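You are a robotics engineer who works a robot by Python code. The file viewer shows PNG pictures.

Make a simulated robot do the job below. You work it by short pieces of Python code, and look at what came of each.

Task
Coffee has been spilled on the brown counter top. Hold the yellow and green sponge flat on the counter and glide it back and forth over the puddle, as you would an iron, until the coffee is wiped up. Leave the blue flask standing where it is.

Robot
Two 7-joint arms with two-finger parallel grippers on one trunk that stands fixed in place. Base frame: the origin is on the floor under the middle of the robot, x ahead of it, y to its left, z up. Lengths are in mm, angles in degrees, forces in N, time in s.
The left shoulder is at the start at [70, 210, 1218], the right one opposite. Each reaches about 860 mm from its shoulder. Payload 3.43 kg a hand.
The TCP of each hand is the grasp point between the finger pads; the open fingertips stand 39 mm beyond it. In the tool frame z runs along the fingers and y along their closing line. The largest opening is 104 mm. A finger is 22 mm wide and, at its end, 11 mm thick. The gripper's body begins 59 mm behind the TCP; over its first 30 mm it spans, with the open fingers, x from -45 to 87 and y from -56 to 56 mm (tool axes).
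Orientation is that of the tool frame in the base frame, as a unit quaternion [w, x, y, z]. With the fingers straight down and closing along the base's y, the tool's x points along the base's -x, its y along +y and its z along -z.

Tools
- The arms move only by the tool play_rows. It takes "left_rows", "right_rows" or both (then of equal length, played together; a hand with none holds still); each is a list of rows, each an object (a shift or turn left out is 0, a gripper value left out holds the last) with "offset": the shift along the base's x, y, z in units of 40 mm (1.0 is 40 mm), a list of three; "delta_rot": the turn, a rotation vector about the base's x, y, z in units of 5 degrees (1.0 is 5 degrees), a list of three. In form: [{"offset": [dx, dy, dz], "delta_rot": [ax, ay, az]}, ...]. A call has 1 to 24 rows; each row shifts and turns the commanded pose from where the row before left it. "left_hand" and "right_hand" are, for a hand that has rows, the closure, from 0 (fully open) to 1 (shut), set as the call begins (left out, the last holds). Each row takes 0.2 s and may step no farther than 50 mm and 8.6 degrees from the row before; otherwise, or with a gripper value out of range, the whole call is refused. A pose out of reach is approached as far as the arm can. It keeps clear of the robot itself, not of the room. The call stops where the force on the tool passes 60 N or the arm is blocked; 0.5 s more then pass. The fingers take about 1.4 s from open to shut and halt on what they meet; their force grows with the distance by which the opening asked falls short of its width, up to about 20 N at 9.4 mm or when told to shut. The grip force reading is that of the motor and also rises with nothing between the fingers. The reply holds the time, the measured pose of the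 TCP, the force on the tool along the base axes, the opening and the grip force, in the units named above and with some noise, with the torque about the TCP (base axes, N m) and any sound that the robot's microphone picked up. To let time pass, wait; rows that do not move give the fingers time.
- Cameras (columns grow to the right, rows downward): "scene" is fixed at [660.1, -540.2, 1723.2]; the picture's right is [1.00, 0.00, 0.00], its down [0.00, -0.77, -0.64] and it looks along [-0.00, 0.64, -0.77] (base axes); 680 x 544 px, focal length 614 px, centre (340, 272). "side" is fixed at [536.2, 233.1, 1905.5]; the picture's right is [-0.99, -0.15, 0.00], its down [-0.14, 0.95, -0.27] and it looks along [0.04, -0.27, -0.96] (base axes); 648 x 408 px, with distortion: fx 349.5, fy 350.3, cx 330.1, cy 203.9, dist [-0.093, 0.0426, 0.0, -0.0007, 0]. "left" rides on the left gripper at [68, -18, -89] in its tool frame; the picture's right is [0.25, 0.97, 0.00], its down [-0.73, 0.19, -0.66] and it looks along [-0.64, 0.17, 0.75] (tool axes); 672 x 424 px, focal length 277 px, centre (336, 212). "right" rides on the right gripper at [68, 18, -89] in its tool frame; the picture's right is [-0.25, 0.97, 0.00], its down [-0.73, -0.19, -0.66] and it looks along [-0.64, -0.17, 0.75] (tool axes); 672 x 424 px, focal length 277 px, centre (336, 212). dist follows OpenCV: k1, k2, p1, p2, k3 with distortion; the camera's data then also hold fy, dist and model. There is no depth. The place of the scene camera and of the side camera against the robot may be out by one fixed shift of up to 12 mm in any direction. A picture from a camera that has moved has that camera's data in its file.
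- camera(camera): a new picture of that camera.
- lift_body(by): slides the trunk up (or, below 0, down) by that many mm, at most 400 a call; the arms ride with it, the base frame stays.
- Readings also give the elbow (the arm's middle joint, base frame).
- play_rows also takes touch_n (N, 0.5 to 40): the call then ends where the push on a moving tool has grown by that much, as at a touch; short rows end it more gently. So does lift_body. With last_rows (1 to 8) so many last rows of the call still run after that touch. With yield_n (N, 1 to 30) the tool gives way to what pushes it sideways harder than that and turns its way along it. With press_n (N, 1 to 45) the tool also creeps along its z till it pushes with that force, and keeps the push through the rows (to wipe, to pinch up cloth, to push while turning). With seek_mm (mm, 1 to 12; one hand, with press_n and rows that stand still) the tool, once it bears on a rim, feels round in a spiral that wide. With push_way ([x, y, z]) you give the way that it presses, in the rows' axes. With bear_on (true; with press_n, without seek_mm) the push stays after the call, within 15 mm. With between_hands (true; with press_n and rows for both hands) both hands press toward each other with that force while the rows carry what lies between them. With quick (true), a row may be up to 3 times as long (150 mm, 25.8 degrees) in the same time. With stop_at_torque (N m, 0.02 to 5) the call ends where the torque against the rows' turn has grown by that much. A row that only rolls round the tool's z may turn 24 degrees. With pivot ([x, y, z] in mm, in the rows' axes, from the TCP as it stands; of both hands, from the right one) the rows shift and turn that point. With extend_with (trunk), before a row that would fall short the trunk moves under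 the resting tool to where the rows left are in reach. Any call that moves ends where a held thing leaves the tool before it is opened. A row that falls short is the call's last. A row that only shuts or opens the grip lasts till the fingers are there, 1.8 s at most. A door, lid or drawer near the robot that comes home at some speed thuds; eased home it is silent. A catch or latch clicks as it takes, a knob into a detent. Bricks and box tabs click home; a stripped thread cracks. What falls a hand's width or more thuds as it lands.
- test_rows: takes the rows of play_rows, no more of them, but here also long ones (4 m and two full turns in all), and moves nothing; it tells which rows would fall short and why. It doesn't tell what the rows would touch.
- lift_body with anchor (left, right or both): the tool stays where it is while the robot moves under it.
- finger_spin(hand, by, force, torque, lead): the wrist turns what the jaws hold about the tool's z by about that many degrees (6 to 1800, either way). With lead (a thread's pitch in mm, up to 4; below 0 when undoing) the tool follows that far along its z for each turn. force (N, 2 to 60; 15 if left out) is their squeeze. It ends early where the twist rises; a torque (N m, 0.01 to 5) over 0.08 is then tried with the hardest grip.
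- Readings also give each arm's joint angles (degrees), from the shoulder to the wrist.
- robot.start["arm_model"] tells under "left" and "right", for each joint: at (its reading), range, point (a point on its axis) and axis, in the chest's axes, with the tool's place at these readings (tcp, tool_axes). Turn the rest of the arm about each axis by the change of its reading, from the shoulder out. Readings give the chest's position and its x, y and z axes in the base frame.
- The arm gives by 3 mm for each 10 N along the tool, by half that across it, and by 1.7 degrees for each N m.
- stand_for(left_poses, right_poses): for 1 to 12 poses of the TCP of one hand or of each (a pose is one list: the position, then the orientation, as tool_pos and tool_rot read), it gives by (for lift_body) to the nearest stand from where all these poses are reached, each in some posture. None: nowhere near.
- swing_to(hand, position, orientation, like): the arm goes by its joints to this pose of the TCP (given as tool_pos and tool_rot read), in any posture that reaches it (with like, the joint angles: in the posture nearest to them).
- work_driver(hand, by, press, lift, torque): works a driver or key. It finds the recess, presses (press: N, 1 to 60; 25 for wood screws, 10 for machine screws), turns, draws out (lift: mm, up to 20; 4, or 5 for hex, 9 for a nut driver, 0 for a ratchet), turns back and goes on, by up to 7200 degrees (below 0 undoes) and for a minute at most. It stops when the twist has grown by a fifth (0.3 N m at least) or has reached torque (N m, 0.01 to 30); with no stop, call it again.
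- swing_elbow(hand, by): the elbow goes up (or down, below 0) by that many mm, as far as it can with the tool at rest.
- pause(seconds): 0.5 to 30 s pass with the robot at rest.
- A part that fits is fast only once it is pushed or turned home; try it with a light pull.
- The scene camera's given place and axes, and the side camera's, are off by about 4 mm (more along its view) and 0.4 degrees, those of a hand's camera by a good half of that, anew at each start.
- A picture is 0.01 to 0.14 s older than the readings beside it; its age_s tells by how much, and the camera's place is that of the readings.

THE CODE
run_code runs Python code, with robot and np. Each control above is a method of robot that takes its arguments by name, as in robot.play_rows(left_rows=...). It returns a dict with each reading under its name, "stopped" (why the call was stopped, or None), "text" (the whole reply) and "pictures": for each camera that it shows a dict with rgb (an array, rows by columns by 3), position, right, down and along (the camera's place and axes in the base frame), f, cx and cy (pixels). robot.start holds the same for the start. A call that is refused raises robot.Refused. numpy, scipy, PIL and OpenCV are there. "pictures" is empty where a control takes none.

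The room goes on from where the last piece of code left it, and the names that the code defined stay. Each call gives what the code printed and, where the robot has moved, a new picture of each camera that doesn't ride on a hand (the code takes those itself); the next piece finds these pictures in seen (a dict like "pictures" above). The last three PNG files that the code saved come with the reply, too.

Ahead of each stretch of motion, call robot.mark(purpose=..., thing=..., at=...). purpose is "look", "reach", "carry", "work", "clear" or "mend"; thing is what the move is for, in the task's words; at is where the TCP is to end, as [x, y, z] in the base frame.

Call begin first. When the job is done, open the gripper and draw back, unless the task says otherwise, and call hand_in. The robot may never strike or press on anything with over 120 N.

Request:
begin()

```text
The code runs in /workdir/runs/start0.
clock: 0.0
left_tool_pos: [381.2, 281.3, 1207.6]
left_tool_rot: [0.0, 0.0, 1.0, -0.001]
left_contact_force: [-0.4, 0.1, 0.0]
left_wrist_torque: [0.01, 0.01, -0.02]
left_gripper_width: 103.8
left_finger_force: 0.1
left_joint angles: [-13.4, 143.0, 35.6, 121.4, -65.7, 47.8, 156.2]
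left_elbow: [162.8, 407.7, 1496.9]
right_tool_pos: [445.2, -26.6, 1217.5]
right_tool_rot: [0.001, 0.0, 1.0, 0.0]
right_contact_force: [-0.9, 1.2, 0.5]
right_wrist_torque: [-0.03, 0.01, -0.01]
right_gripper_width: 104.1
right_finger_force: 0.0
right_joint angles: [135.8, 9.3, -101.3, 94.3, -83.7, 44.5, 173.0]
right_elbow: [321.4, -236.2, 1468.8]
trunk travel left (down, up): [-713.0, 227.0]
chest position: [4.2, 0.6, 1218.6]
chest axes: [[1.0, -0.0002, -0.0032], [0.0002, 1.0, -0.0011], [0.0032, 0.0011, 1.0]]
at 0 s; pictures: scene, side
```

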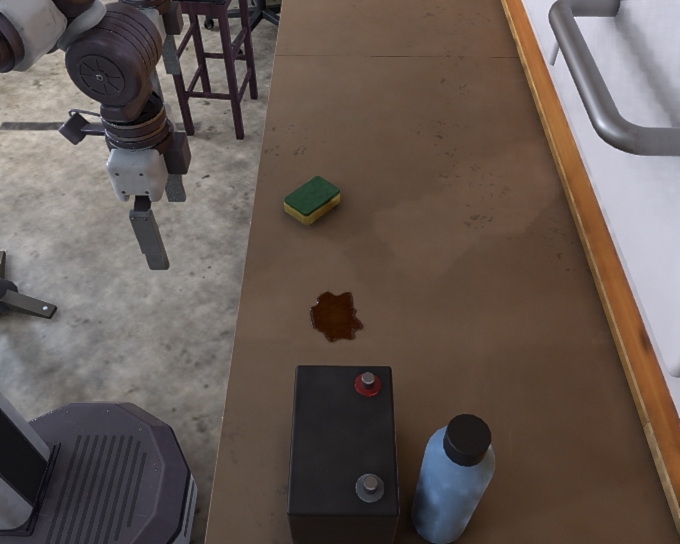

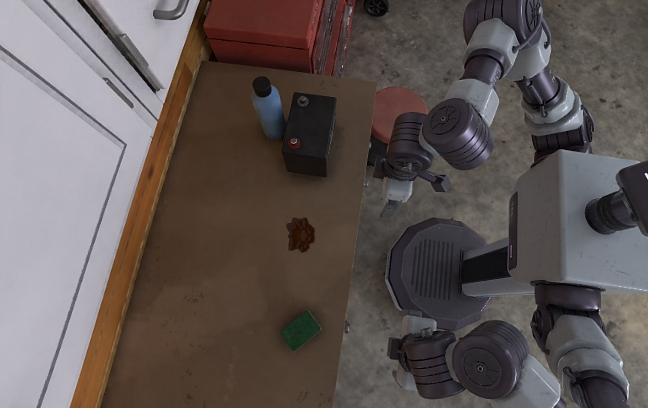

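```python
from PIL import Image
import cv2
S=robot.start
print(S.keys())
for k,p in S['pictures'].items():
    print(k,{a:b for a,b in p.items() if a!='rgb'})
def crop(p,box,s,name):
    im=Image.fromarray(np.asarray(p['rgb']).astype(np.uint8)).crop(box)
    im=im.resize((im.width*s,im.height*s),Image.BICUBIC); im.save(name)
P=S['pictures']
crop(P['scene'],(270,160,360,240),10,'a.png')
crop(P['side'],(265,295,335,365),12,'b.png')
r=robot.camera(camera='left'); L0=r['pictures']['left']
Image.fromarray(L0['rgb']).save('c.png')
print({a:b for a,b in L0.items() if a!='rgb'})
print(S['arm_model'])
```

```text
dict_keys(['stopped', 'text', 'clock', 'left_tool_pos', 'left_tool_rot', 'left_contact_force', 'left_wrist_torque', 'left_gripper_width', 'left_finger_force', 'left_joint angles', 'left_elbow', 'right_tool_pos', 'right_tool_rot', 'right_contact_force', 'right_wrist_torque', 'right_gripper_width', 'right_finger_force', 'right_joint angles', 'right_elbow', 'trunk travel left (down, up)', 'chest position', 'chest axes', 'pictures', 'arm_model'])
scene {'position': array([ 660.1, -540.2, 1723.2]), 'right': array([1.    , 0.0012, 0.    ]), 'down': array([ 0.0009, -0.7661, -0.6428]), 'along': array([-0.0008,  0.6428, -0.7661]), 'f': 613.7, 'cx': 340.0, 'cy': 272.0, 'age_s': 0.017}
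right {'position': array([ 377.9,  -10.6, 1307.5]), 'right': array([2.539e-01, 9.672e-01, 9.000e-04]), 'down': array([ 0.729 , -0.192 ,  0.6571]), 'along': array([ 0.6357, -0.1661, -0.7539]), 'f': 277.2, 'cx': 336.0, 'cy': 212.0, 'age_s': 0.017}
left {'position': array([ 313. ,  264.7, 1295.7]), 'right': array([-0.2537,  0.9672, -0.0025]), 'down': array([0.7294, 0.1929, 0.6562]), 'along': array([ 0.6353,  0.1647, -0.7545]), 'f': 277.2, 'cx': 336.0, 'cy': 212.0, 'age_s': 0.031}
side {'position': array([ 536.2,  233.1, 1905.5]), 'right': array([-0.9888, -0.1495,  0.    ]), 'down': array([-0.1438,  0.9512, -0.2729]), 'along': array([ 0.0408, -0.2698, -0.962 ]), 'f': 349.5, 'cx': 330.1, 'cy': 203.9, 'fy': 350.3, 'dist': array([-0.093 ,  0.0426,  0.    , -0.0007,  0.    ]), 'model': 'radial', 'age_s': 0.044}
{'position': array([ 313. ,  264.7, 1295.7]), 'right': array([-0.2537,  0.9672, -0.0025]), 'down': array([0.7294, 0.1929, 0.6562]), 'along': array([ 0.6353,  0.1647, -0.7545]), 'f': 277.2, 'cx': 336.0, 'cy': 212.0, 'age_s': 0.031}
{'left': {'at': [-13.42, 142.96, 35.6, 121.41, -65.66, 47.79, 156.18], 'range': [[-66.0, 170.0], [-23.0, 147.0], [-147.0, 147.0], [2.0, 144.0], [-84.0, 84.0], [-115.0, 115.0], [-172.0, 172.0]], 'point': [[66.1, 137.4, 0.6], [66.1, 208.1, 0.7], [85.6, 272.2, 83.5], [157.4, 407.7, 281.6], [320.7, 257.4, 243.1], [372.3, 280.1, 192.5], [372.6, 280.1, 137.5]], 'axis': [[0.0, -1.0, -0.0011], [0.9734, 0.0003, -0.229], [-0.1828, -0.6015, -0.7777], [0.4544, 0.6498, -0.6093], [-0.6103, -0.2712, -0.7443], [-0.4039, 0.9148, -0.0021], [-0.0057, -0.0003, 1.0]], 'slides': [False, False, False, False, False, False, False], 'tcp': [373.5, 280.1, -7.0], 'tool_axes': [[-1.0, 0.0, -0.0057], [0.0, 1.0, 0.0003], [0.0057, 0.0003, -1.0]]}, 'right': {'at': [135.77, 9.3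, -101.31, 94.35, -83.66, 44.54, 173.01], 'range': [[-66.0, 170.0], [-23.0, 147.0], [-147.0, 147.0], [2.0, 144.0], [-84.0, 84.0], [-115.0, 115.0], [-172.0, 172.0]], 'point': [[66.1, -140.2, 0.3], [66.1, -210.9, 0.2], [139.2, -228.2, 75.8], [317.4, -239.2, 251.4], [383.0, -23.8, 256.0], [436.0, -30.2, 202.3], [436.4, -30.1, 147.3]], 'axis': [[0.0, -1.0, -0.0011], [0.7187, 0.0008, -0.6953], [0.6862, -0.1623, 0.7091], [-0.6827, 0.1928, 0.7048], [0.7032, -0.0885, 0.7054], [0.1218, 0.9925, 0.0031], [0.0061, 0.0023, -1.0]], 'slides': [False, False, False, False, False, False, False], 'tcp': [437.2, -29.7, 2.8], 'tool_axes': [[-1.0, 0.0002, -0.0061], [0.0001, 1.0, 0.0023], [0.0061, 0.0023, -1.0]]}}
at 0 s; pictures: a.png, b.png, c.png
```

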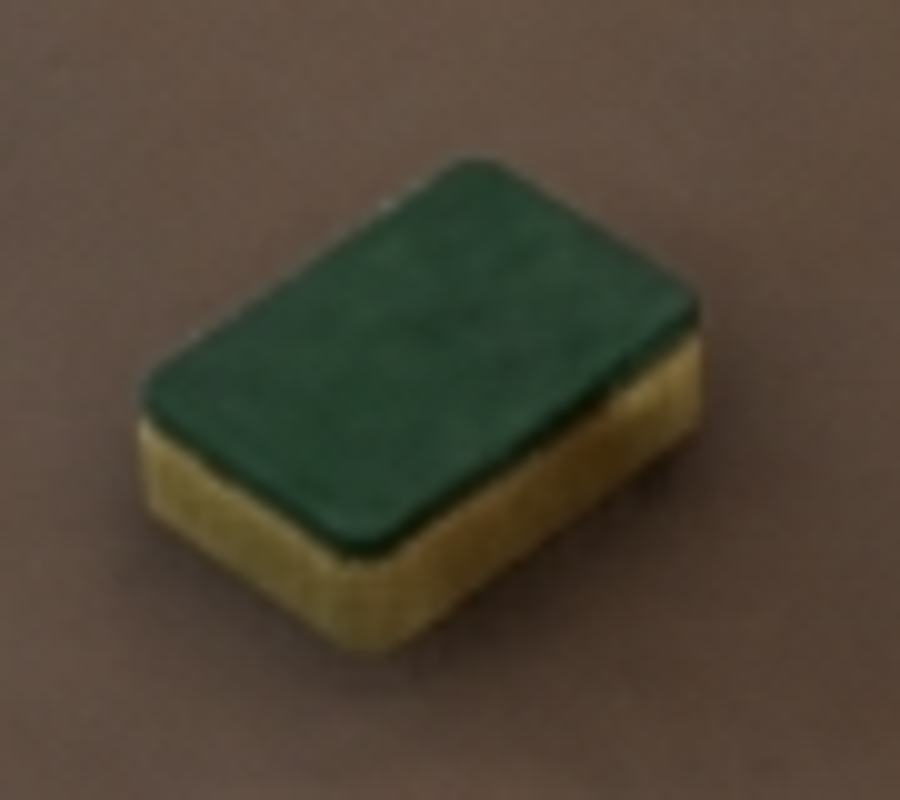

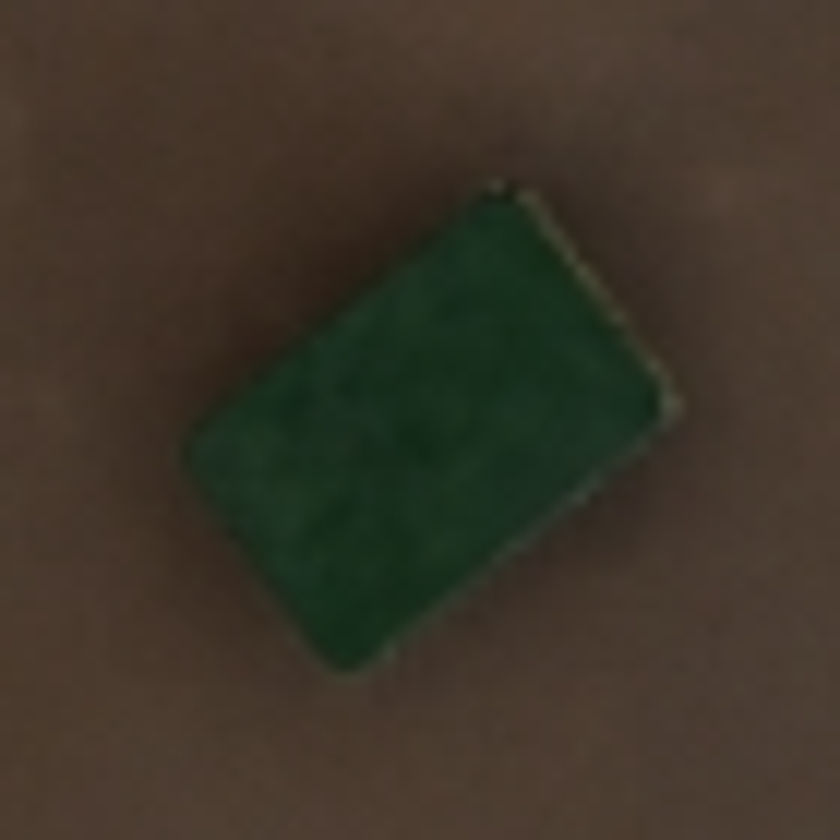

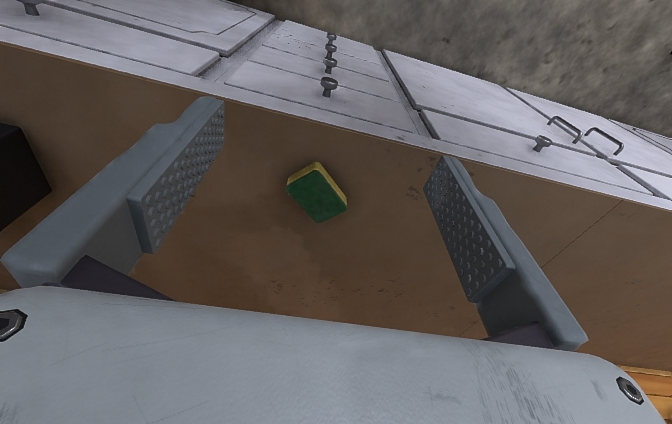

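```python
def ray(p,u,v):
    fx=p['f'];fy=p.get('fy',fx)
    if 'dist' in p:
        K=np.array([[fx,0,p['cx']],[0,fy,p['cy']],[0,0,1.]])
        x,y=cv2.undistortPoints(np.array([[[u,v]]],float),K,np.array(p['dist'],float))[0,0]
    else: x,y=(u-p['cx'])/fx,(v-p['cy'])/fy
    d=np.array(p['along'])+x*np.array(p['right'])+y*np.array(p['down'])
    return np.array(p['position'],float),d/np.linalg.norm(d)
def tri(rs):
    A=np.zeros((3,3));b=np.zeros(3)
    for o,d in rs:
        M=np.eye(3)-np.outer(d,d);A+=M;b+=M@o
    x=np.linalg.solve(A,b)
    return x,[round(float(np.linalg.norm(np.cross(x-o,d))),1) for o,d in rs]
def onz(p,u,v,z):
    o,d=ray(p,u,v);return o+d*(z-o[2])/d[2]
def proj(p,X):
    q=np.array(X,float)-p['position'];z=q@p['along'];x=q@p['right']/z;y=q@p['down']/z
    if 'dist' in p:
        k1,k2,p1,p2,k3=p['dist'];r2=x*x+y*y;c=1+k1*r2+k2*r2*r2+k3*r2**3
        x,y=x*c+2*p1*x*y+p2*(r2+2*x*x),y*c+p1*(r2+2*y*y)+2*p2*x*y
    return np.array([p['cx']+p['f']*x,p['cy']+p.get('fy',p['f'])*y]).T
np.set_printoptions(precision=1,suppress=True)
crop(L0,(275,150,360,235),10,'a.png')
R0=P['right']
crop(R0,(0,0,672,424),2,'b.png')
crop(P['scene'],(295,275,380,360),10,'c.png')
sc=[(472,145),(712,298),(360,550),(130,395)]
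sd=[(338,688),(172,452),(510,180),(672,410)]
# correspondences
for a,b in zip(sc,sd):
    print(tri([ray(P['scene'],270+a[0]/10,160+a[1]/10),ray(P['side'],265+b[0]/12,295+b[1]/12)]))
print(tri([ray(P['scene'],336,316),ray(P['side'],300.5,235)]))
```

```text
(array([613.8, 374.4, 928.6]), [0.7, 0.7])
(array([659.8, 331.4, 927.7]), [1.6, 1.6])
(array([595.1, 261.9, 929.2]), [1.7, 1.7])
(array([550.9, 305.4, 927. ]), [1.1, 1.1])
(array([651.6,  56.9, 897.9]), [1.1, 1.1])
at 0 s; pictures: a.png, b.png, c.png
```

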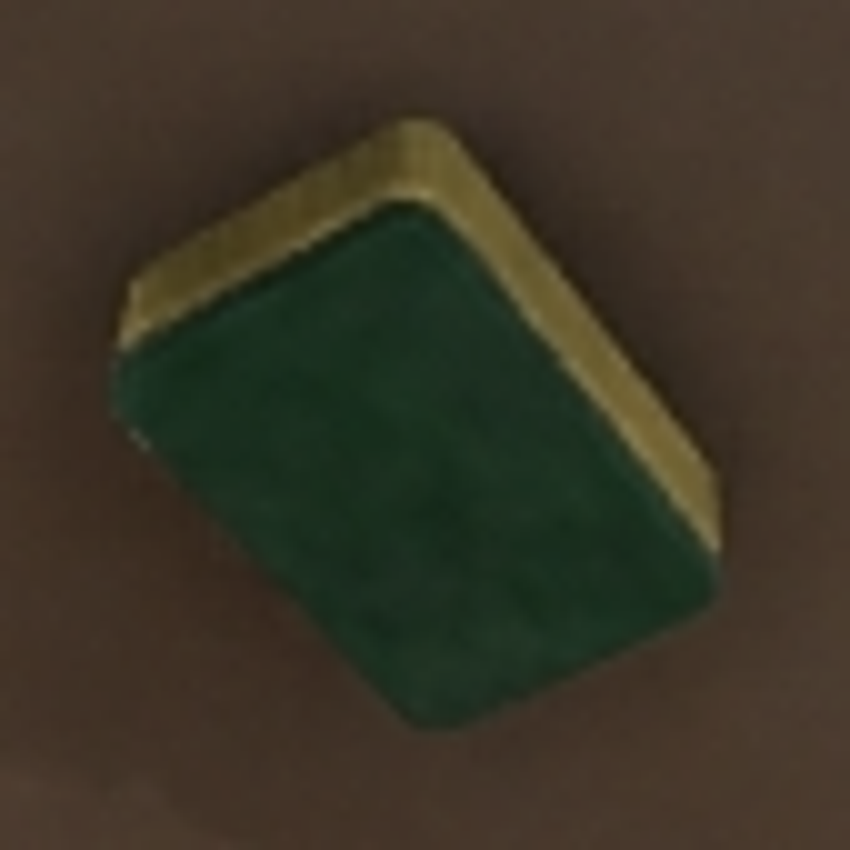

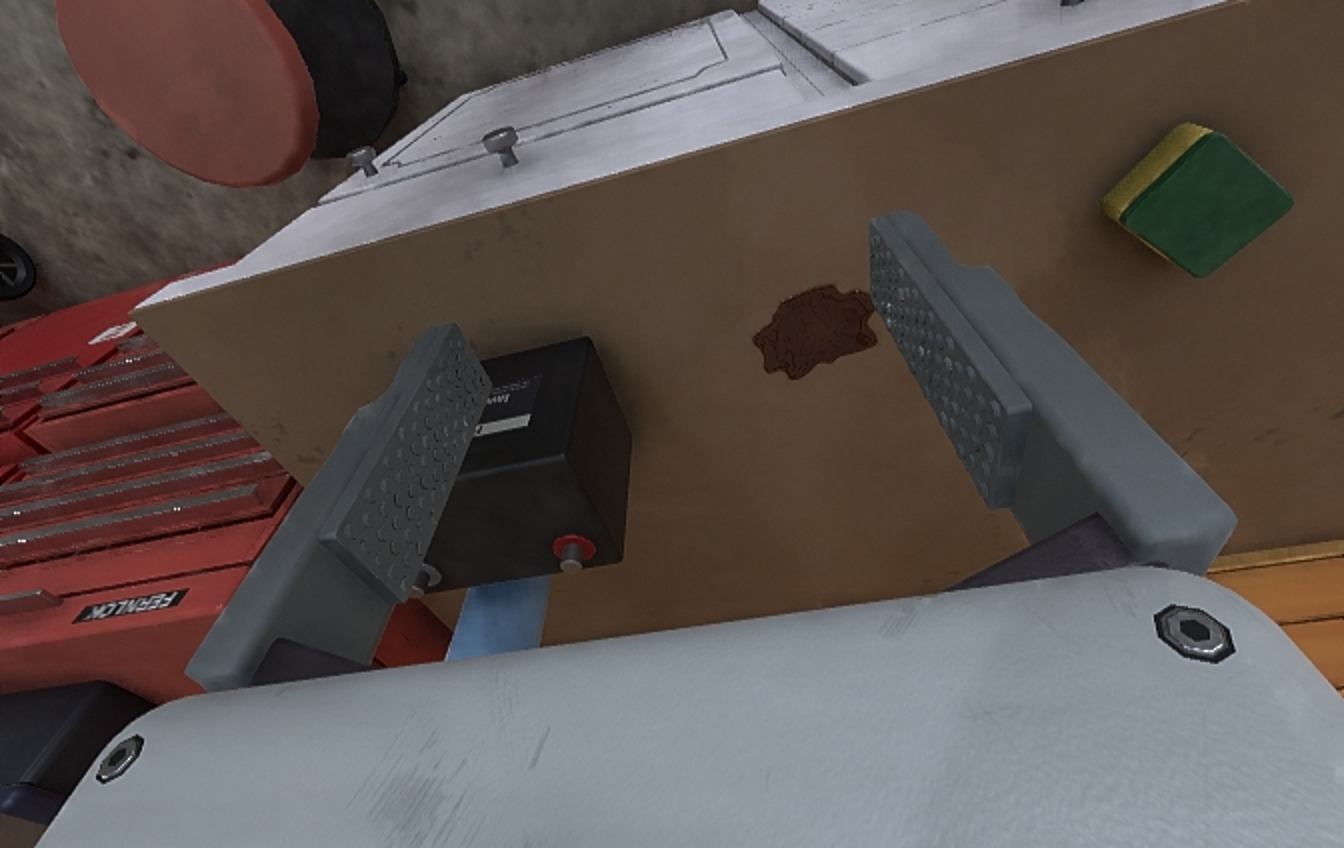

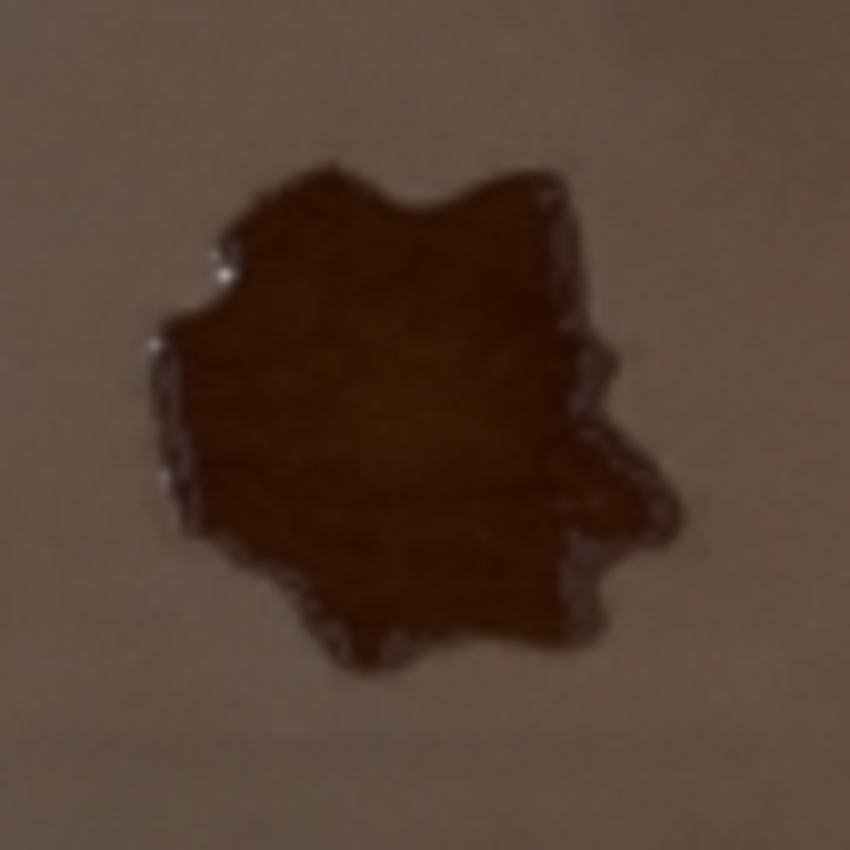

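```python
def ortho(p,z,xr,yr,s=2):
    xs=np.arange(xr[0],xr[1],1/s);ys=np.arange(yr[1],yr[0],-1/s)
    X,Y=np.meshgrid(xs,ys)
    uv=proj(p,np.stack([X.ravel(),Y.ravel(),np.full(X.size,z)],1))
    im=cv2.remap(np.asarray(p['rgb']),(uv[:,0].reshape(X.shape)-.5).astype(np.float32),(uv[:,1].reshape(X.shape)-.5).astype(np.float32),cv2.INTER_CUBIC)
    return im
def grid(im,xr,yr,s=2,st=20,g=1.8):
    im=np.clip(im.astype(float)*g,0,255).astype(np.uint8)
    o=im.copy()
    for x in range(int(np.ceil(xr[0]/st))*st,xr[1],st):
        cv2.line(o,(int((x-xr[0])*s),0),(int((x-xr[0])*s),im.shape[0]),(255,255,255),1)
    for y in range(int(np.ceil(yr[0]/st))*st,yr[1],st):
        cv2.line(o,(0,int((yr[1]-y)*s)),(im.shape[1],int((yr[1]-y)*s)),(255,255,255),1)
    im=cv2.addWeighted(im,.8,o,.2,0)
    for x in range(int(np.ceil(xr[0]/st))*st,xr[1],st):
        cv2.putText(im,str(x),(int((x-xr[0])*s),10),0,.33,(255,255,0))
    for y in range(int(np.ceil(yr[0]/st))*st,yr[1],st):
        cv2.putText(im,str(y),(0,int((yr[1]-y)*s)),0,.33,(255,255,0))
    return im
cams=[P['scene'],P['side'],L0,R0]
def quad(cams,z,xr,yr,s,name):
    ims=[grid(ortho(p,z,xr,yr,s),xr,yr,s) for p in cams]
    out=np.vstack([np.hstack(ims[:2]),np.hstack(ims[2:])]) if len(ims)==4 else np.hstack(ims)
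    Image.fromarray(out).save(name)
quad(cams,928,(520,690),(230,400),3,'a.png')
quad(cams,898,(500,780),(-160,140),2,'b.png')
lf=[(735,583),(432,745),(100,378),(415,198)]
rt=[(1297,200),(1201,281),(1120,220),(1217,133)]
for a,b,c,d in zip(sc,sd,lf,rt):
    rs=[ray(P['scene'],270+a[0]/10,160+a[1]/10),ray(P['side'],265+b[0]/12,295+b[1]/12),ray(L0,275+c[0]/10,150+c[1]/10),ray(R0,d[0]/2,d[1]/2)]
    print(tri(rs),tri(rs[2:]))
print('bat',tri([ray(P['scene'],296,366),ray(P['side'],327,157),ray(R0,567/2,457/2)]),tri([ray(P['scene'],391,367),ray(P['side'],283,151),ray(R0,624/2,560/2)]))
```

```text
(array([613.8, 370.2, 925.5]), [5.3, 4.5, 5.7, 3.7]) (array([612.5, 365. , 924.9]), [1.0, 1.0])
(array([660.4, 325.4, 929.1]), [3.5, 6.1, 4.3, 4.5]) (array([661.7, 321.4, 927.1]), [0.5, 0.5])
(array([595.1, 255.9, 929.1]), [4.9, 6.0, 5.3, 4.9]) (array([595.7, 251.2, 926.7]), [1.2, 1.2])
(array([550.7, 299.7, 927. ]), [4.3, 5.6, 6.7, 3.4]) (array([549.3, 294.3, 927.7]), [2.4, 2.4])
bat (array([ 601.5, -134.5, 1054.1]), [2.8, 3.5, 3.7]) (array([ 720.8, -135.1, 1051.4]), [3.6, 3.5, 3.7])
at 0 s; pictures: a.png, b.png
```

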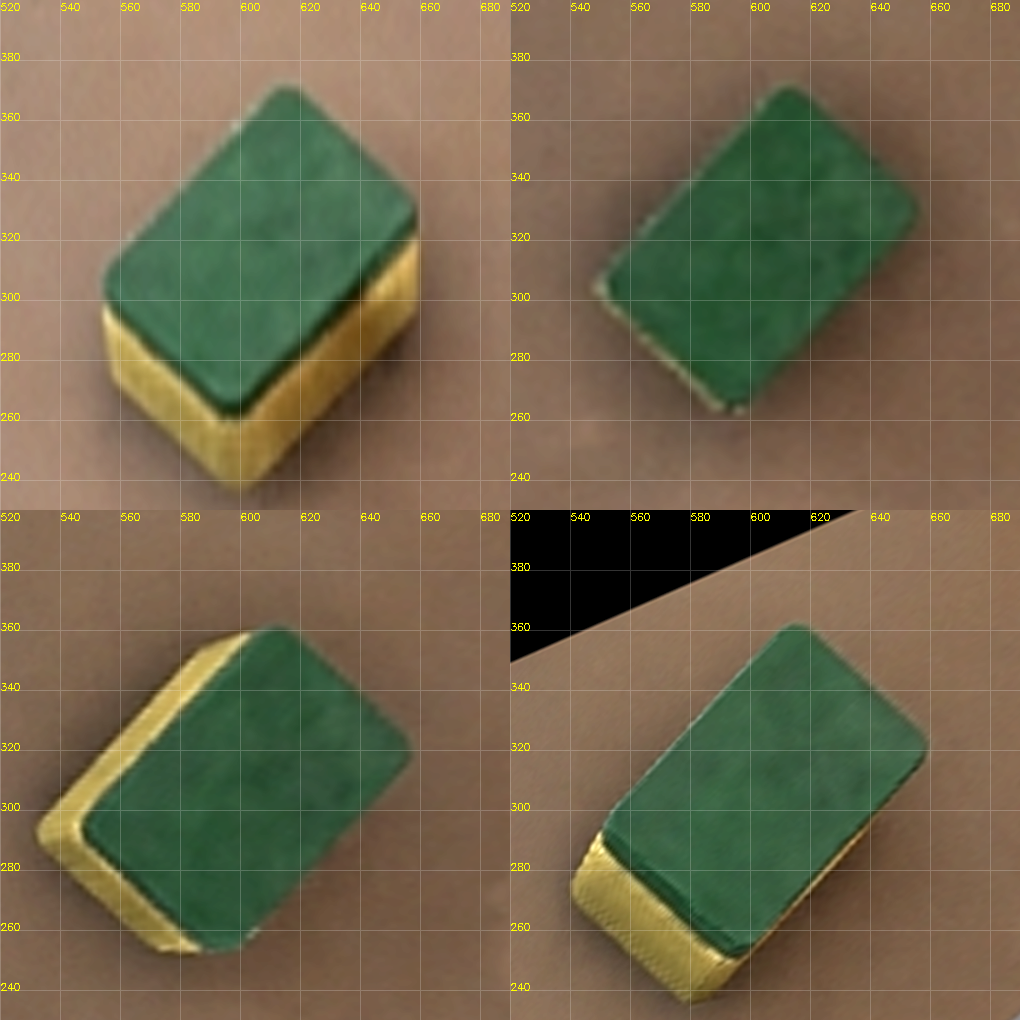

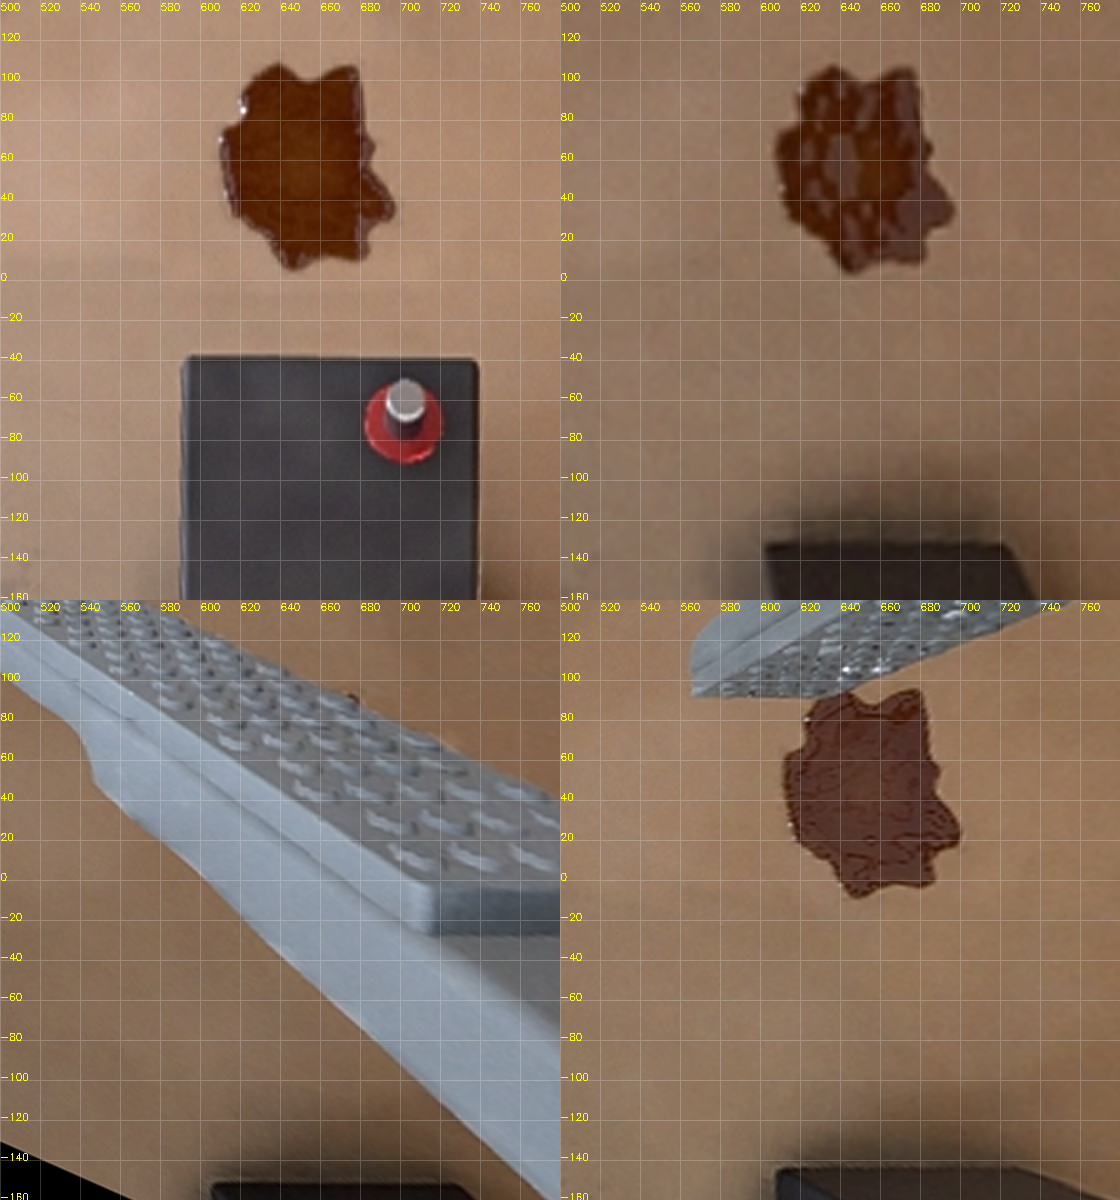

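```python
from scipy.spatial.transform import Rotation as Rot
def Rq(q): return Rot.from_quat([q[1],q[2],q[3],q[0]])
def qR(R):
    q=R.as_quat();return [q[3],q[0],q[1],q[2]]
def down(yaw): return Rot.from_euler('z',yaw,degrees=True)*Rq([0,0,1,0])
def row(d,rv=(0,0,0)): return {'offset':[float(a)/40 for a in d],'delta_rot':[float(a)/5 for a in rv]}
p0=np.array(S['left_tool_pos'])
wps=[(604,307,1030,47),(604,307,946,47),(604,307,975,47),(645,140,975,0),(645,140,946,0),(640,-20,946,0),(670,120,946,0),(675,-20,946,0)]
rows=[];pp=p0;yy=0
for w in wps:
    rows.append(row(np.array(w[:3])-pp,(0,0,w[3]-yy)));pp=np.array(w[:3]);yy=w[3]
print(robot.test_rows(left_rows=rows)['text'])
print(robot.stand_for(left_poses=[list(map(float,w[:3]))+[float(a) for a in qR(down(w[3]))] for w in wps])['text'])
```

```text
left hand would fall short: row 1, 2, 3, 4, 5, 6, 7, 8 (row 1: joint 1, 2, 5 at its end (1 is at the shoulder); short by 25.0 mm and 4.0 degrees; another posture of the arm reaches the last pose; with extend_with the robot looks for a place from which the rows are in reach)
by: None
at 0 s; pictures: scene, side
```

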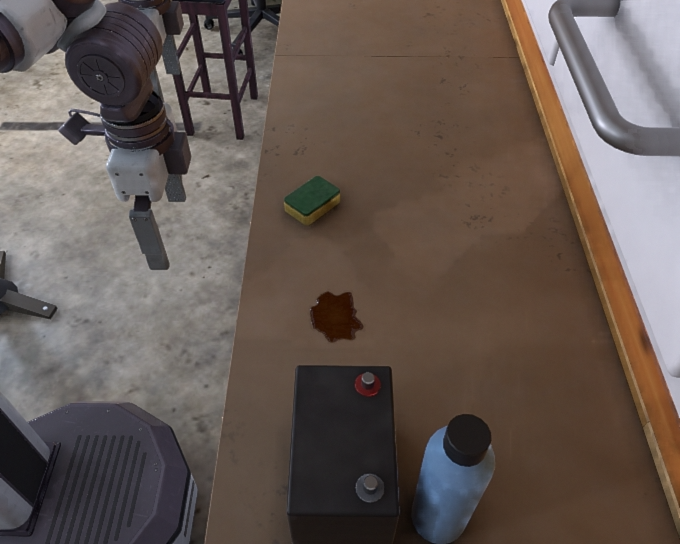

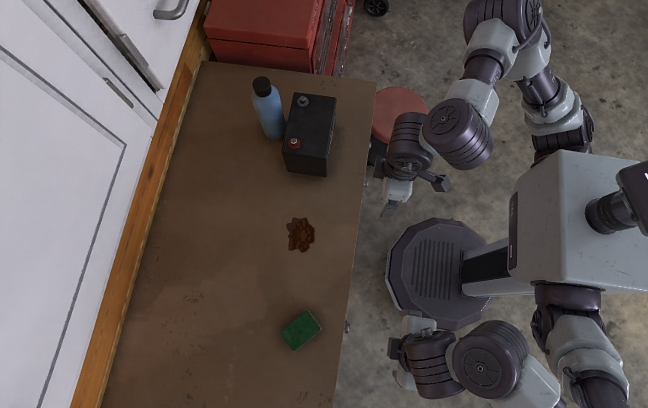

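```python
from scipy.optimize import least_squares
AM=S['arm_model']
CP=np.array(S['chest position']);CA=np.array(S['chest axes']).T
def fk(q,hand='left',dz=0,cp=None,ca=None):
    m=AM[hand];cp=CP if cp is None else cp;ca=CA if ca is None else ca
    R=np.eye(3);t=np.zeros(3);pts=[]
    for i in range(7):
        a=np.array(m['axis'][i]);a=a/np.linalg.norm(a);p=np.array(m['point'][i])
        pts.append(R@p+t)
        th=np.radians(q[i]-m['at'][i]);K=np.array([[0,-a[2],a[1]],[a[2],0,-a[0]],[-a[1],a[0],0]])
        Ri=np.eye(3)+np.sin(th)*K+(1-np.cos(th))*K@K
        t=t+R@(p-Ri@p);R=R@Ri
    o=cp+[0,0,dz]
    return ca@(R@np.array(m['tcp'])+t)+o, ca@R@np.array(m['tool_axes']).T,[ca@p+o for p in pts]
q0=np.array(AM['left']['at'])
print(fk(q0))
def ik(pos,R,qs,hand='left',dz=0,mg=3,w=0.0):
    rg=np.array(AM[hand]['range']);Rm=R.as_matrix()
    def f(q):
        p,M,_=fk(q,hand,dz)
        return np.r_[p-pos,Rot.from_matrix(M@Rm.T).as_rotvec()*300,w*(q-qs)]
    s=least_squares(f,np.clip(qs,rg[:,0]+mg+.01,rg[:,1]-mg-.01),bounds=(rg[:,0]+mg,rg[:,1]-mg),max_nfev=60)
    return s.x,np.linalg.norm(s.fun[:6])
rng=np.random.default_rng(0)
rg=np.array(AM['left']['range'])
import time
t=time.time()
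for w in [(604,307,946,47),(604,307,946,-133),(675,-20,946,0),(660,0,946,0),(655,45,946,47)]:
    print(w)
    res=[]
    for k in range(14):
        qs=q0 if k==0 else rng.uniform(rg[:,0],rg[:,1])
        q,e=ik(np.array(w[:3]),down(w[3]),qs)
        if e<15 or k==0: print('  ',k,q,round(e,1),fk(q)[2][3])
print(time.time()-t)
```

```text
(array([ 377.7,  280.6, 1210.1]), array([[-1.,  0.,  0.],
       [ 0.,  1., -0.],
       [-0., -0., -1.]]), [array([  70.3,  138. , 1218.8]), array([  70.3,  208.7, 1218.9]), array([  90.1,  272.9, 1301.5]), array([ 162.6,  408.6, 1499.2]), array([ 325.7,  258.2, 1460.4]), array([ 377.2,  280.8, 1409.6]), array([ 377.3,  280.8, 1354.6])])
(604, 307, 946, 47)
   0 [-63.  144.   41.   77.2 -59.1  29.6 169. ] 82.3 [ 347.2  401.4 1334.2]
   2 [ 110.9   -4.3  142.1   73.3   45.4   33.2 -115.7] 0.0 [ 411.   200.5 1323.5]
   3 [ 107.8   -6.7  133.6   70.9   55.2   29.5 -109.6] 0.0 [ 415.1  189.  1307.4]
   11 [  96.9   31.7 -107.1   61.2  -81.    11.6  166.5] 0.0 [ 386.6  370.6 1248. ]
(604, 307, 946, -133)
   0 [-63.  144.   38.3  86.9 -50.3  21.5   7.2] 48.4 [ 347.   402.3 1333.1]
   2 [110.3  -4.8 140.4  72.8  47.4  32.6  65.5] 0.0 [ 411.9  198.2 1320.4]
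   6 [ 108.2   27.6 -136.1   69.6  -59.3   27.6    0. ] 0.0 [ 385.5  354.3 1299.5]
   13 [111.   -4.2 142.3  73.3  45.1  33.3  64.1] 0.0 [ 410.9  201.  1323.8]
(675, -20, 946, 0)
   0 [-63.  144.   55.6 106.  -42.   10.2 162.5] 248.5 [ 347.3  397.2 1340.7]
   12 [ 70.1 -19.9  -7.6  26.6   3.9 -98.   17.4] 0.0 [ 393.4   84.1 1134. ]
(660, 0, 946, 0)
   0 [-63.  144.   55.3 106.3 -43.2  10.4 162.3] 228.8 [ 347.3  397.3 1340.6]
   3 [  96.7  -17.8 -144.    27.9  -60.5   50.7  147.4] 11.6 [ 403.5   82.8 1233.4]
   4 [  96.7  -17.8 -144.    27.9  -60.5   50.7  147.4] 11.6 [ 403.5   82.8 1233.4]
   10 [  96.7  -17.8 -144.    27.9  -60.5   50.7  147.4] 11.6 [ 403.5   82.8 1233.4]
   11 [  96.7  -17.8 -144.    27.9  -60.5   50.7  147.4] 11.6 [ 403.5   82.8 1233.4]
(655, 45, 946, 47)
   0 [-63.  144.   55.7  88.6 -55.1  24.5 169. ] 257.3 [ 347.3  397.2 1340.8]
   1 [  64.4  -14.1  -25.6   39.4   53.1 -111.7   19.8] 0.0 [ 389.9  109.3 1096.1]
   2 [  57.9  -13.3   -8.2   53.2   -0.2 -112.    62.8] 1.2 [ 378.1  122.5 1060.9]
   3 [  70.9  -11.2   10.4   25.3  -66.5 -104.8  120. ] 0.0 [ 410.3  144.8 1132.6]
   5 [ 80.4  -8.5  -6.5   7.7 -69.8 -84.7 126.2] 0.0 [ 421.2  152.5 1189.8]
   9 [  69.6  -17.9  -21.9   26.8   65.6 -105.9    6.4] 0.0 [ 393.7   89.  1128.5]
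   11 [  89.9  -19.  -140.3    7.7  -79.    49.5  169. ] 9.7 [ 399.7   74.5 1195.1]
   13 [  66.9  -15.8  -25.1   33.3   60.4 -109.7   12.4] 0.0 [ 392.2   99.6 1111.2]
2.3858957290649414
at 0 s; pictures: none, as the robot has not moved
```

```python
def ori(yaw,tilt,flip=0):
    # fingers lean forward (along heading yaw) by tilt
    return Rot.from_euler('z',yaw,degrees=True)*Rot.from_euler('y',-tilt,degrees=True)*down(flip)
def segd(a,b,c,d):
    s=np.linspace(0,1,12)[:,None]
    A=a+(b-a)*s;B=c+(d-c)*s
    return np.linalg.norm(A[:,None]-B[None],axis=2).min()
RF=(np.array([445,32,1178.]),np.array([445,25,1330.]))
def clear(q,dz=0):
    p,M,pts=fk(q,'left',dz);ch=pts[2:]+[p]
    o=np.array([0,0,dz])
    return min(segd(ch[i],ch[i+1],RF[0]+o,RF[1]+o) for i in range(len(ch)-1))
mid=rg.mean(1);half=(rg[:,1]-rg[:,0])/2
def ikm(pos,R,qs,dz=0):
    Rm=R.as_matrix()
    def f(q):
        p,M,_=fk(q,'left',dz)
        m=half-abs(q-mid)
        return np.r_[p-pos,Rot.from_matrix(M@Rm.T).as_rotvec()*300,0.03*np.maximum(0,30-m),0.003*(q-qs)]
    s=least_squares(f,np.clip(qs,rg[:,0]+.1,rg[:,1]-.1),bounds=(rg[:,0],rg[:,1]),max_nfev=40)
    return s.x,np.linalg.norm(s.fun[:6]),(half-abs(s.x-mid)).min()
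t=time.time()
for flip in (0,180):
  for tilt in (20,30):
    qs=np.array([110,25,-125,75,-60,10,165 if flip==0 else -10.])
    q,e,m=ikm(np.array([590,293,945]),ori(47,tilt,flip),qs)
    print('flip',flip,'tilt',tilt,q,round(e,1),round(m,1),fk(q)[2][3])
    for yaw in (0,-35):
        u=np.array([np.cos(np.radians(yaw)),np.sin(np.radians(yaw)),0]);v=np.array([-u[1],u[0],0])
        c=np.array([654,44,945])-u*28*np.sin(np.radians(tilt))
        q1=q
        for a,b in ((20,60),(20,-55),(-20,-55)):
            q1,e,m=ikm(c+a*u+b*v,ori(yaw,tilt,flip),q1)
            print('    ',yaw,(a,b),q1,round(e,1),round(m,1),'clr',round(clear(q1)),fk(q1)[2][3])
print(time.time()-t)
```

```text
flip 0 tilt 20 [ 89.8  35.2 -93.4  74.3 -84.  -16.  172. ] 41.2 0.0 [ 378.1  388.6 1216.2]
     0 (20, 60) [  99.6   12.7 -115.2   71.   -60.9   -1.   150.3] 0.0 21.7 clr 142 [ 420.   260.  1265.2]
     0 (20, -55) [  96.4   -4.5 -111.5   54.1  -65.7    0.5  151.4] 0.0 18.3 clr 65 [ 421.2  152.4 1247. ]
     0 (-20, -55) [  97.     0.1 -107.9   69.5  -68.8   -6.   160.4] 0.0 11.6 clr 60 [ 424.   180.5 1253.3]
     -35 (20, 60) [  94.1   11.7 -106.9   53.7  -59.2    9.3  101.5] 0.0 24.8 clr 176 [ 423.7  252.5 1235.5]
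     -35 (20, -55) [  99.1    6.6 -112.9   73.2  -54.6    3.7  125. ] 0.0 29.4 clr 94 [ 423.8  222.  1263.4]
     -35 (-20, -55) [ 100.9   12.4 -113.6   86.1  -54.    -0.7  130.2] 0.0 30.0 clr 87 [ 419.1  258.  1273.8]
flip 0 tilt 30 [ 84.2  36.8 -86.7  78.9 -84.  -30.8 172. ] 59.6 0.0 [ 371.7  396.9 1189.9]
     0 (20, 60) [  94.3   18.8 -104.8   81.8  -63.3  -20.8  151.3] 0.0 20.7 clr 132 [ 415.6  295.4 1236.8]
     0 (20, -55) [  91.8    1.5 -101.    67.3  -68.   -21.4  154.3] 0.0 16.0 clr 69 [ 426.2  188.5 1224.6]
     0 (-20, -55) [  93.5    3.6 -102.5   79.9  -71.2  -23.6  165.3] 0.0 6.7 clr 48 [ 426.4  201.4 1233.9]
     -35 (20, 60) [ 88.8  22.  -96.2  68.7 -54.   -4.7 101. ] 0.0 30.0 clr 198 [ 410.8  313.7 1208.5]
     -35 (20, -55) [  92.    15.4 -101.2   84.   -54.2  -13.4  121.3] 0.0 29.8 clr 99 [ 420.6  274.4 1225. ]
     -35 (-20, -55) [  93.5   20.6 -103.2   95.2  -54.1  -16.5  126.4] 0.0 29.9 clr 89 [ 413.   306.1 1233. ]
flip 180 tilt 20 [ 107.7   30.2 -127.    90.2  -67.4   -4.2   15.3] 0.0 16.6 [ 380.   366.4 1298.4]
     0 (20, 60) [ 101.6   11.8 -119.8   71.9  -57.5    1.5  -27.2] 0.0 26.5 clr 139 [ 419.2  255.3 1275.3]
     0 (20, -55) [  99.4   -5.7 -119.5   56.6  -60.4    6.   -23.4] 0.0 17.3 clr 60 [ 418.9  147.3 1261.5]
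     0 (-20, -55) [ 102.6   -2.1 -119.6   72.3  -59.9    1.4  -13.2] 0.0 20.9 clr 50 [ 419.   169.  1281.5]
     -35 (20, 60) [  97.9   10.9 -117.6   56.9  -51.6   15.1  -71.3] 0.0 29.4 clr 171 [ 422.8  249.3 1253.6]
     -35 (20, -55) [  99.3    6.5 -113.5   73.3  -54.1    4.   -54.7] 0.0 29.5 clr 94 [ 423.6  221.3 1264.8]
     -35 (-20, -55) [ 100.9   12.4 -113.6   86.1  -54.    -0.7  -49.8] 0.0 30.0 clr 87 [ 419.1  257.8 1273.9]
flip 180 tilt 30 [ 107.5   27.3 -129.    95.6  -69.9  -15.    23.7] 0.0 14.1 [ 387.3  350.9 1298.9]
     0 (20, 60) [ 100.8   16.1 -117.9   83.6  -55.   -14.8  -22.5] 0.0 29.0 clr 124 [ 415.4  281.5 1270.6]
     0 (20, -55) [  99.    -1.1 -116.3   70.2  -59.   -11.5  -16.9] 0.0 21.9 clr 58 [ 422.6  174.4 1261.2]
     0 (-20, -55) [ 102.4   -0.1 -118.9   82.8  -59.3  -14.    -6.4] 0.0 22.9 clr 35 [ 420.3  181.6 1281. ]
     -35 (20, 60) [  98.1   19.6 -117.4   72.   -40.2    3.9  -66.9] 0.0 29.6 clr 187 [ 412.5  302.6 1253.4]
     -35 (20, -55) [  96.7   14.1 -110.1   85.1  -48.    -9.9  -54.2] 0.0 36.0 clr 94 [ 420.6  267.3 1249.7]
     -35 (-20, -55) [  97.6   19.4 -110.2   95.9  -48.9  -14.3  -50.7] 0.0 35.1 clr 87 [ 413.2  299.6 1254.1]
0.9244849681854248
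at 0 s; pictures: none, as the robot has not moved
```

```python
def plane(p,a,b):
    o,d1=ray(p,*a);_,d2=ray(p,*b);n=np.cross(d1,d2);n/=np.linalg.norm(n);return n,n@o
def line_at(pl1,pl2,y):
    return np.linalg.solve(np.array([pl1[0],pl2[0],[0,1,0]]),[pl1[1],pl2[1],y])
for nm,a,b in [('trim low',((501,0),(668,544)),((203,62),(101,408))),('trim high',((520,0),(680,440)),((205,0),(72,408))),('front edge',((283,0),(206,544)),((376,83),(334,408)))]:
    print(nm,[line_at(plane(P['scene'],*a),plane(P['side'],*b),y) for y in (-100,400)])
TILT=22
qg,e,m=ikm(np.array([570,270,1040]),ori(47,TILT,180),np.array([107.7,30.2,-127,90.2,-67.4,-4.2,15.3]))
print(qg,e,m)
for s in np.linspace(0,1,11):
    p,M,pts=fk(q0+(qg-q0)*s);print(round(s,1),p,np.round(M[:,2],2).tolist(),pts[3],pts[5])
for yaw in (-35,-45,-55):
    u=np.array([np.cos(np.radians(yaw)),np.sin(np.radians(yaw)),0]);v=np.array([-u[1],u[0],0])
    c=np.array([654,44,945])-u*28*np.sin(np.radians(TILT))
    q1=qg
    for a,b in ((20,60),(-20,60),(20,-50),(-20,-50)):
        q1,e,m=ikm(c+a*u+b*v,ori(yaw,TILT,180),q1)
        print('    ',yaw,(a,b),q1,round(e,1),round(m,1),'clr',round(clear(q1)),fk(q1)[2][3:6])
```

```text
trim low [array([ 972.4, -100. , 1118.9]), array([1038.7,  400. , 1006.7])]
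trim high [array([ 875.7, -100. , 1362. ]), array([ 878.2,  400. , 1368.3])]
front edge [array([ 486.8, -100. ,  883.9]), array([483.2, 400. , 849.2])]
[ 122.8   26.7 -131.1   99.7  -70.1    4.5   23.4] 0.002411516142258677 13.884273518103825
0.0 [ 377.7  280.6 1210.1] [0.0, -0.0, -1.0] [ 162.6  408.6 1499.2] [ 377.2  280.8 1409.6]
0.1 [ 373.   362.9 1209.9] [0.14, -0.13, -0.98] [  98.2  468.9 1460.9] [ 344.3  388.2 1405.7]
0.2 [ 364.4  418.1 1176.3] [0.25, -0.26, -0.93] [  57.4  516.6 1398. ] [ 315.2  469.6 1362.7]
0.3 [ 368.   435.4 1120.4] [0.3, -0.39, -0.87] [  48.9  548.7 1323.9] [ 308.8  513.2 1294.4]
0.4 [ 388.2  413.5 1060.9] [0.29, -0.51, -0.81] [  73.9  563.4 1254.3] [ 331.   515.1 1222.8]
0.5 [ 418.2  362.  1013. ] [0.22, -0.59, -0.78] [ 126.5  560.4 1204.1] [ 374.3  479.8 1167.9]
0.6 [447.4 298.6 982.3] [0.12, -0.6, -0.79] [ 194.9  540.8 1183.5] [ 423.3  419.  1139.6]
0.7 [471.3 244.4 966.3] [0.03, -0.52, -0.85] [ 264.5  506.8 1196.2] [ 464.6  348.3 1136.5]
0.8 [495.2 217.5 963.6] [0.01, -0.33, -0.94] [ 321.1  461.2 1239.3] [ 492.4  283.9 1151.7]
0.9 [527.8 227.  982.1] [0.09, -0.05, -0.99] [ 353.8  407.2 1304.4] [ 509.2  237.8 1180.4]
1.0 [ 570.  270. 1040.] [0.26, 0.27, -0.93] [ 356.4  347.8 1379.8] [ 519.1  215.4 1225. ]
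     -35 (20, 60) [  98.2   12.9 -117.7   60.7  -49.    12.8  -69.7] 0.0 29.3 clr 175 [array([ 421. ,  261.5, 1255.2]), array([ 598.9,  136.5, 1196.3]), array([ 635. ,  130.5, 1130. ])]
     -35 (-20, 60) [  99.9   20.4 -116.7   74.4  -49.1    6.9  -66.5] 0.0 30.3 clr 184 [array([ 410. ,  306.9, 1264.4]), array([ 571.7,  164.7, 1198.4]), array([ 602.3,  153.4, 1130. ])]
     -35 (20, -50) [  98.9    8.5 -112.8   75.5  -52.8    1.5  -55. ] 0.0 31.2 clr 98 [array([ 423.3,  233.5, 1262.3]), array([ 547. ,   55.9, 1199.8]), array([ 571.9,   40.4, 1130. ])]
     -35 (-20, -50) [ 100.    14.4 -112.2   87.7  -53.5   -3.4  -50.8] 0.0 30.5 clr 91 [array([ 418. ,  270. , 1268.5]), array([ 520.2,   80.9, 1201.2]), array([ 539.2,   63.3, 1130. ])]
     -45 (20, 60) [  97.    10.7 -117.9   53.8  -48.6   19.5  -81.9] 0.0 29.1 clr 176 [array([ 423.4,  248. , 1248.2]), array([ 611.4,  136. , 1194.9]), array([ 650.3,  132.5, 1130. ])]
     -45 (-20, 60) [  98.7   18.9 -116.4   67.5  -48.5   13.6  -79.6] 0.0 30.6 clr 197 [array([ 413.2,  298.2, 1257.9]), array([ 588.1,  170. , 1197.1]), array([ 622.1,  160.8, 1130. ])]
     -45 (20, -50) [  98.6   11.1 -112.1   77.2  -51.4    4.   -65.5] 0.0 32.6 clr 108 [array([ 422. ,  249.3, 1260.6]), array([ 547.7,   72.7, 1199.3]), array([ 572.6,   54.7, 1130. ])]
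     -45 (-20, -50) [  99.6   17.5 -111.8   88.2  -51.6   -0.2  -62.8] 0.0 32.4 clr 107 [array([ 414.6,  288.6, 1265.5]), array([ 524.4,  103.1, 1200.3]), array([ 544.3,   83. , 1130. ])]
     -55 (20, 60) [  95.5    7.1 -118.3   44.6  -49.9   27.3  -95.2] 0.0 28.7 clr 168 [array([ 425.8,  226. , 1238.8]), array([ 624.6,  130.2, 1193.6]), array([ 665.8,  131.8, 1130. ])]
     -55 (-20, 60) [  97.2   16.1 -115.8   58.6  -49.7   21.   -93.5] 0.0 31.2 clr 202 [array([ 418. ,  281.1, 1249.3]), array([ 606.3,  169.4, 1196.2]), array([ 642.8,  164.5, 1130. ])]
     -55 (20, -50) [  97.7   13.3 -110.3   77.4  -51.6    6.9  -77.1] 0.0 32.4 clr 119 [array([ 420.7,  263. , 1255.4]), array([ 551.1,   88.2, 1199. ]), array([ 575.7,   68.7, 1130. ])]
     -55 (-20, -50) [  98.4   20.1 -110.2   87.1  -51.6    3.7  -75.7] 0.0 32.4 clr 126 [array([ 411.6,  303.7, 1259. ]), array([ 531.9,  122.8, 1199.6]), array([ 552.7,  101.4, 1130. ])]
at 0 s; pictures: none, as the robot has not moved
```

```python
Rg=ori(47,TILT,180);zt=Rg.as_matrix()[:,2]
G=np.array([596.4,299.3,944.5])
pre=G-115*zt
qg,e,m=ikm(pre,Rg,qg);print(pre,qg,e,m)
print(min(fk(q0+(qg-q0)*s)[0][2] for s in np.linspace(0,1,21)))
robot.mark(purpose='reach',thing='yellow and green sponge',at=G.tolist())
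try:
    r=robot.swing_to(hand='left',position=pre.tolist(),orientation=[float(a) for a in qR(Rg)],like=qg.tolist())
    print(r['text'])
    L1=robot.camera(camera='left')['pictures']['left'];crop(L1,(0,0,672,424),2,'a.png')
except robot.Refused as ex: print('refused',ex)
```

```text
[ 567.   267.8 1051.1] [ 124.7   26.3 -131.5  100.5  -70.2    5.9   23.9] 0.002388422821278032 13.829240264121196
971.8584988780315
clock: 5.8
left_tool_pos: [565.5, 268.3, 1051.3]
left_tool_rot: [-0.077, 0.901, 0.391, 0.174]
left_contact_force: [-0.1, -0.1, -0.3]
left_wrist_torque: [0.01, 0.0, -0.01]
left_gripper_width: 103.8
left_finger_force: 0.0
left_joint angles: [124.9, 26.7, -130.3, 101.7, -71.4, 5.8, 24.6]
left_elbow: [349.7, 350.1, 1388.8]
right_tool_pos: [445.4, -26.4, 1217.5]
right_tool_rot: [0.0, 0.0, 1.0, 0.0]
right_contact_force: [-0.2, -0.3, -0.3]
right_wrist_torque: [0.0, 0.03, 0.0]
right_gripper_width: 104.1
right_finger_force: 0.0
right_joint angles: [135.9, 9.2, -101.2, 94.3, -83.7, 44.7, 173.1]
right_elbow: [322.1, -237.3, 1467.4]
trunk travel left (down, up): [-713.0, 227.0]
chest position: [5.2, 0.3, 1216.9]
chest axes: [[1.0, 0.0, -0.0041], [0.0, 1.0, -0.0008], [0.0041, 0.0008, 1.0]]
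at 6 s; pictures: scene, side, a.png
```

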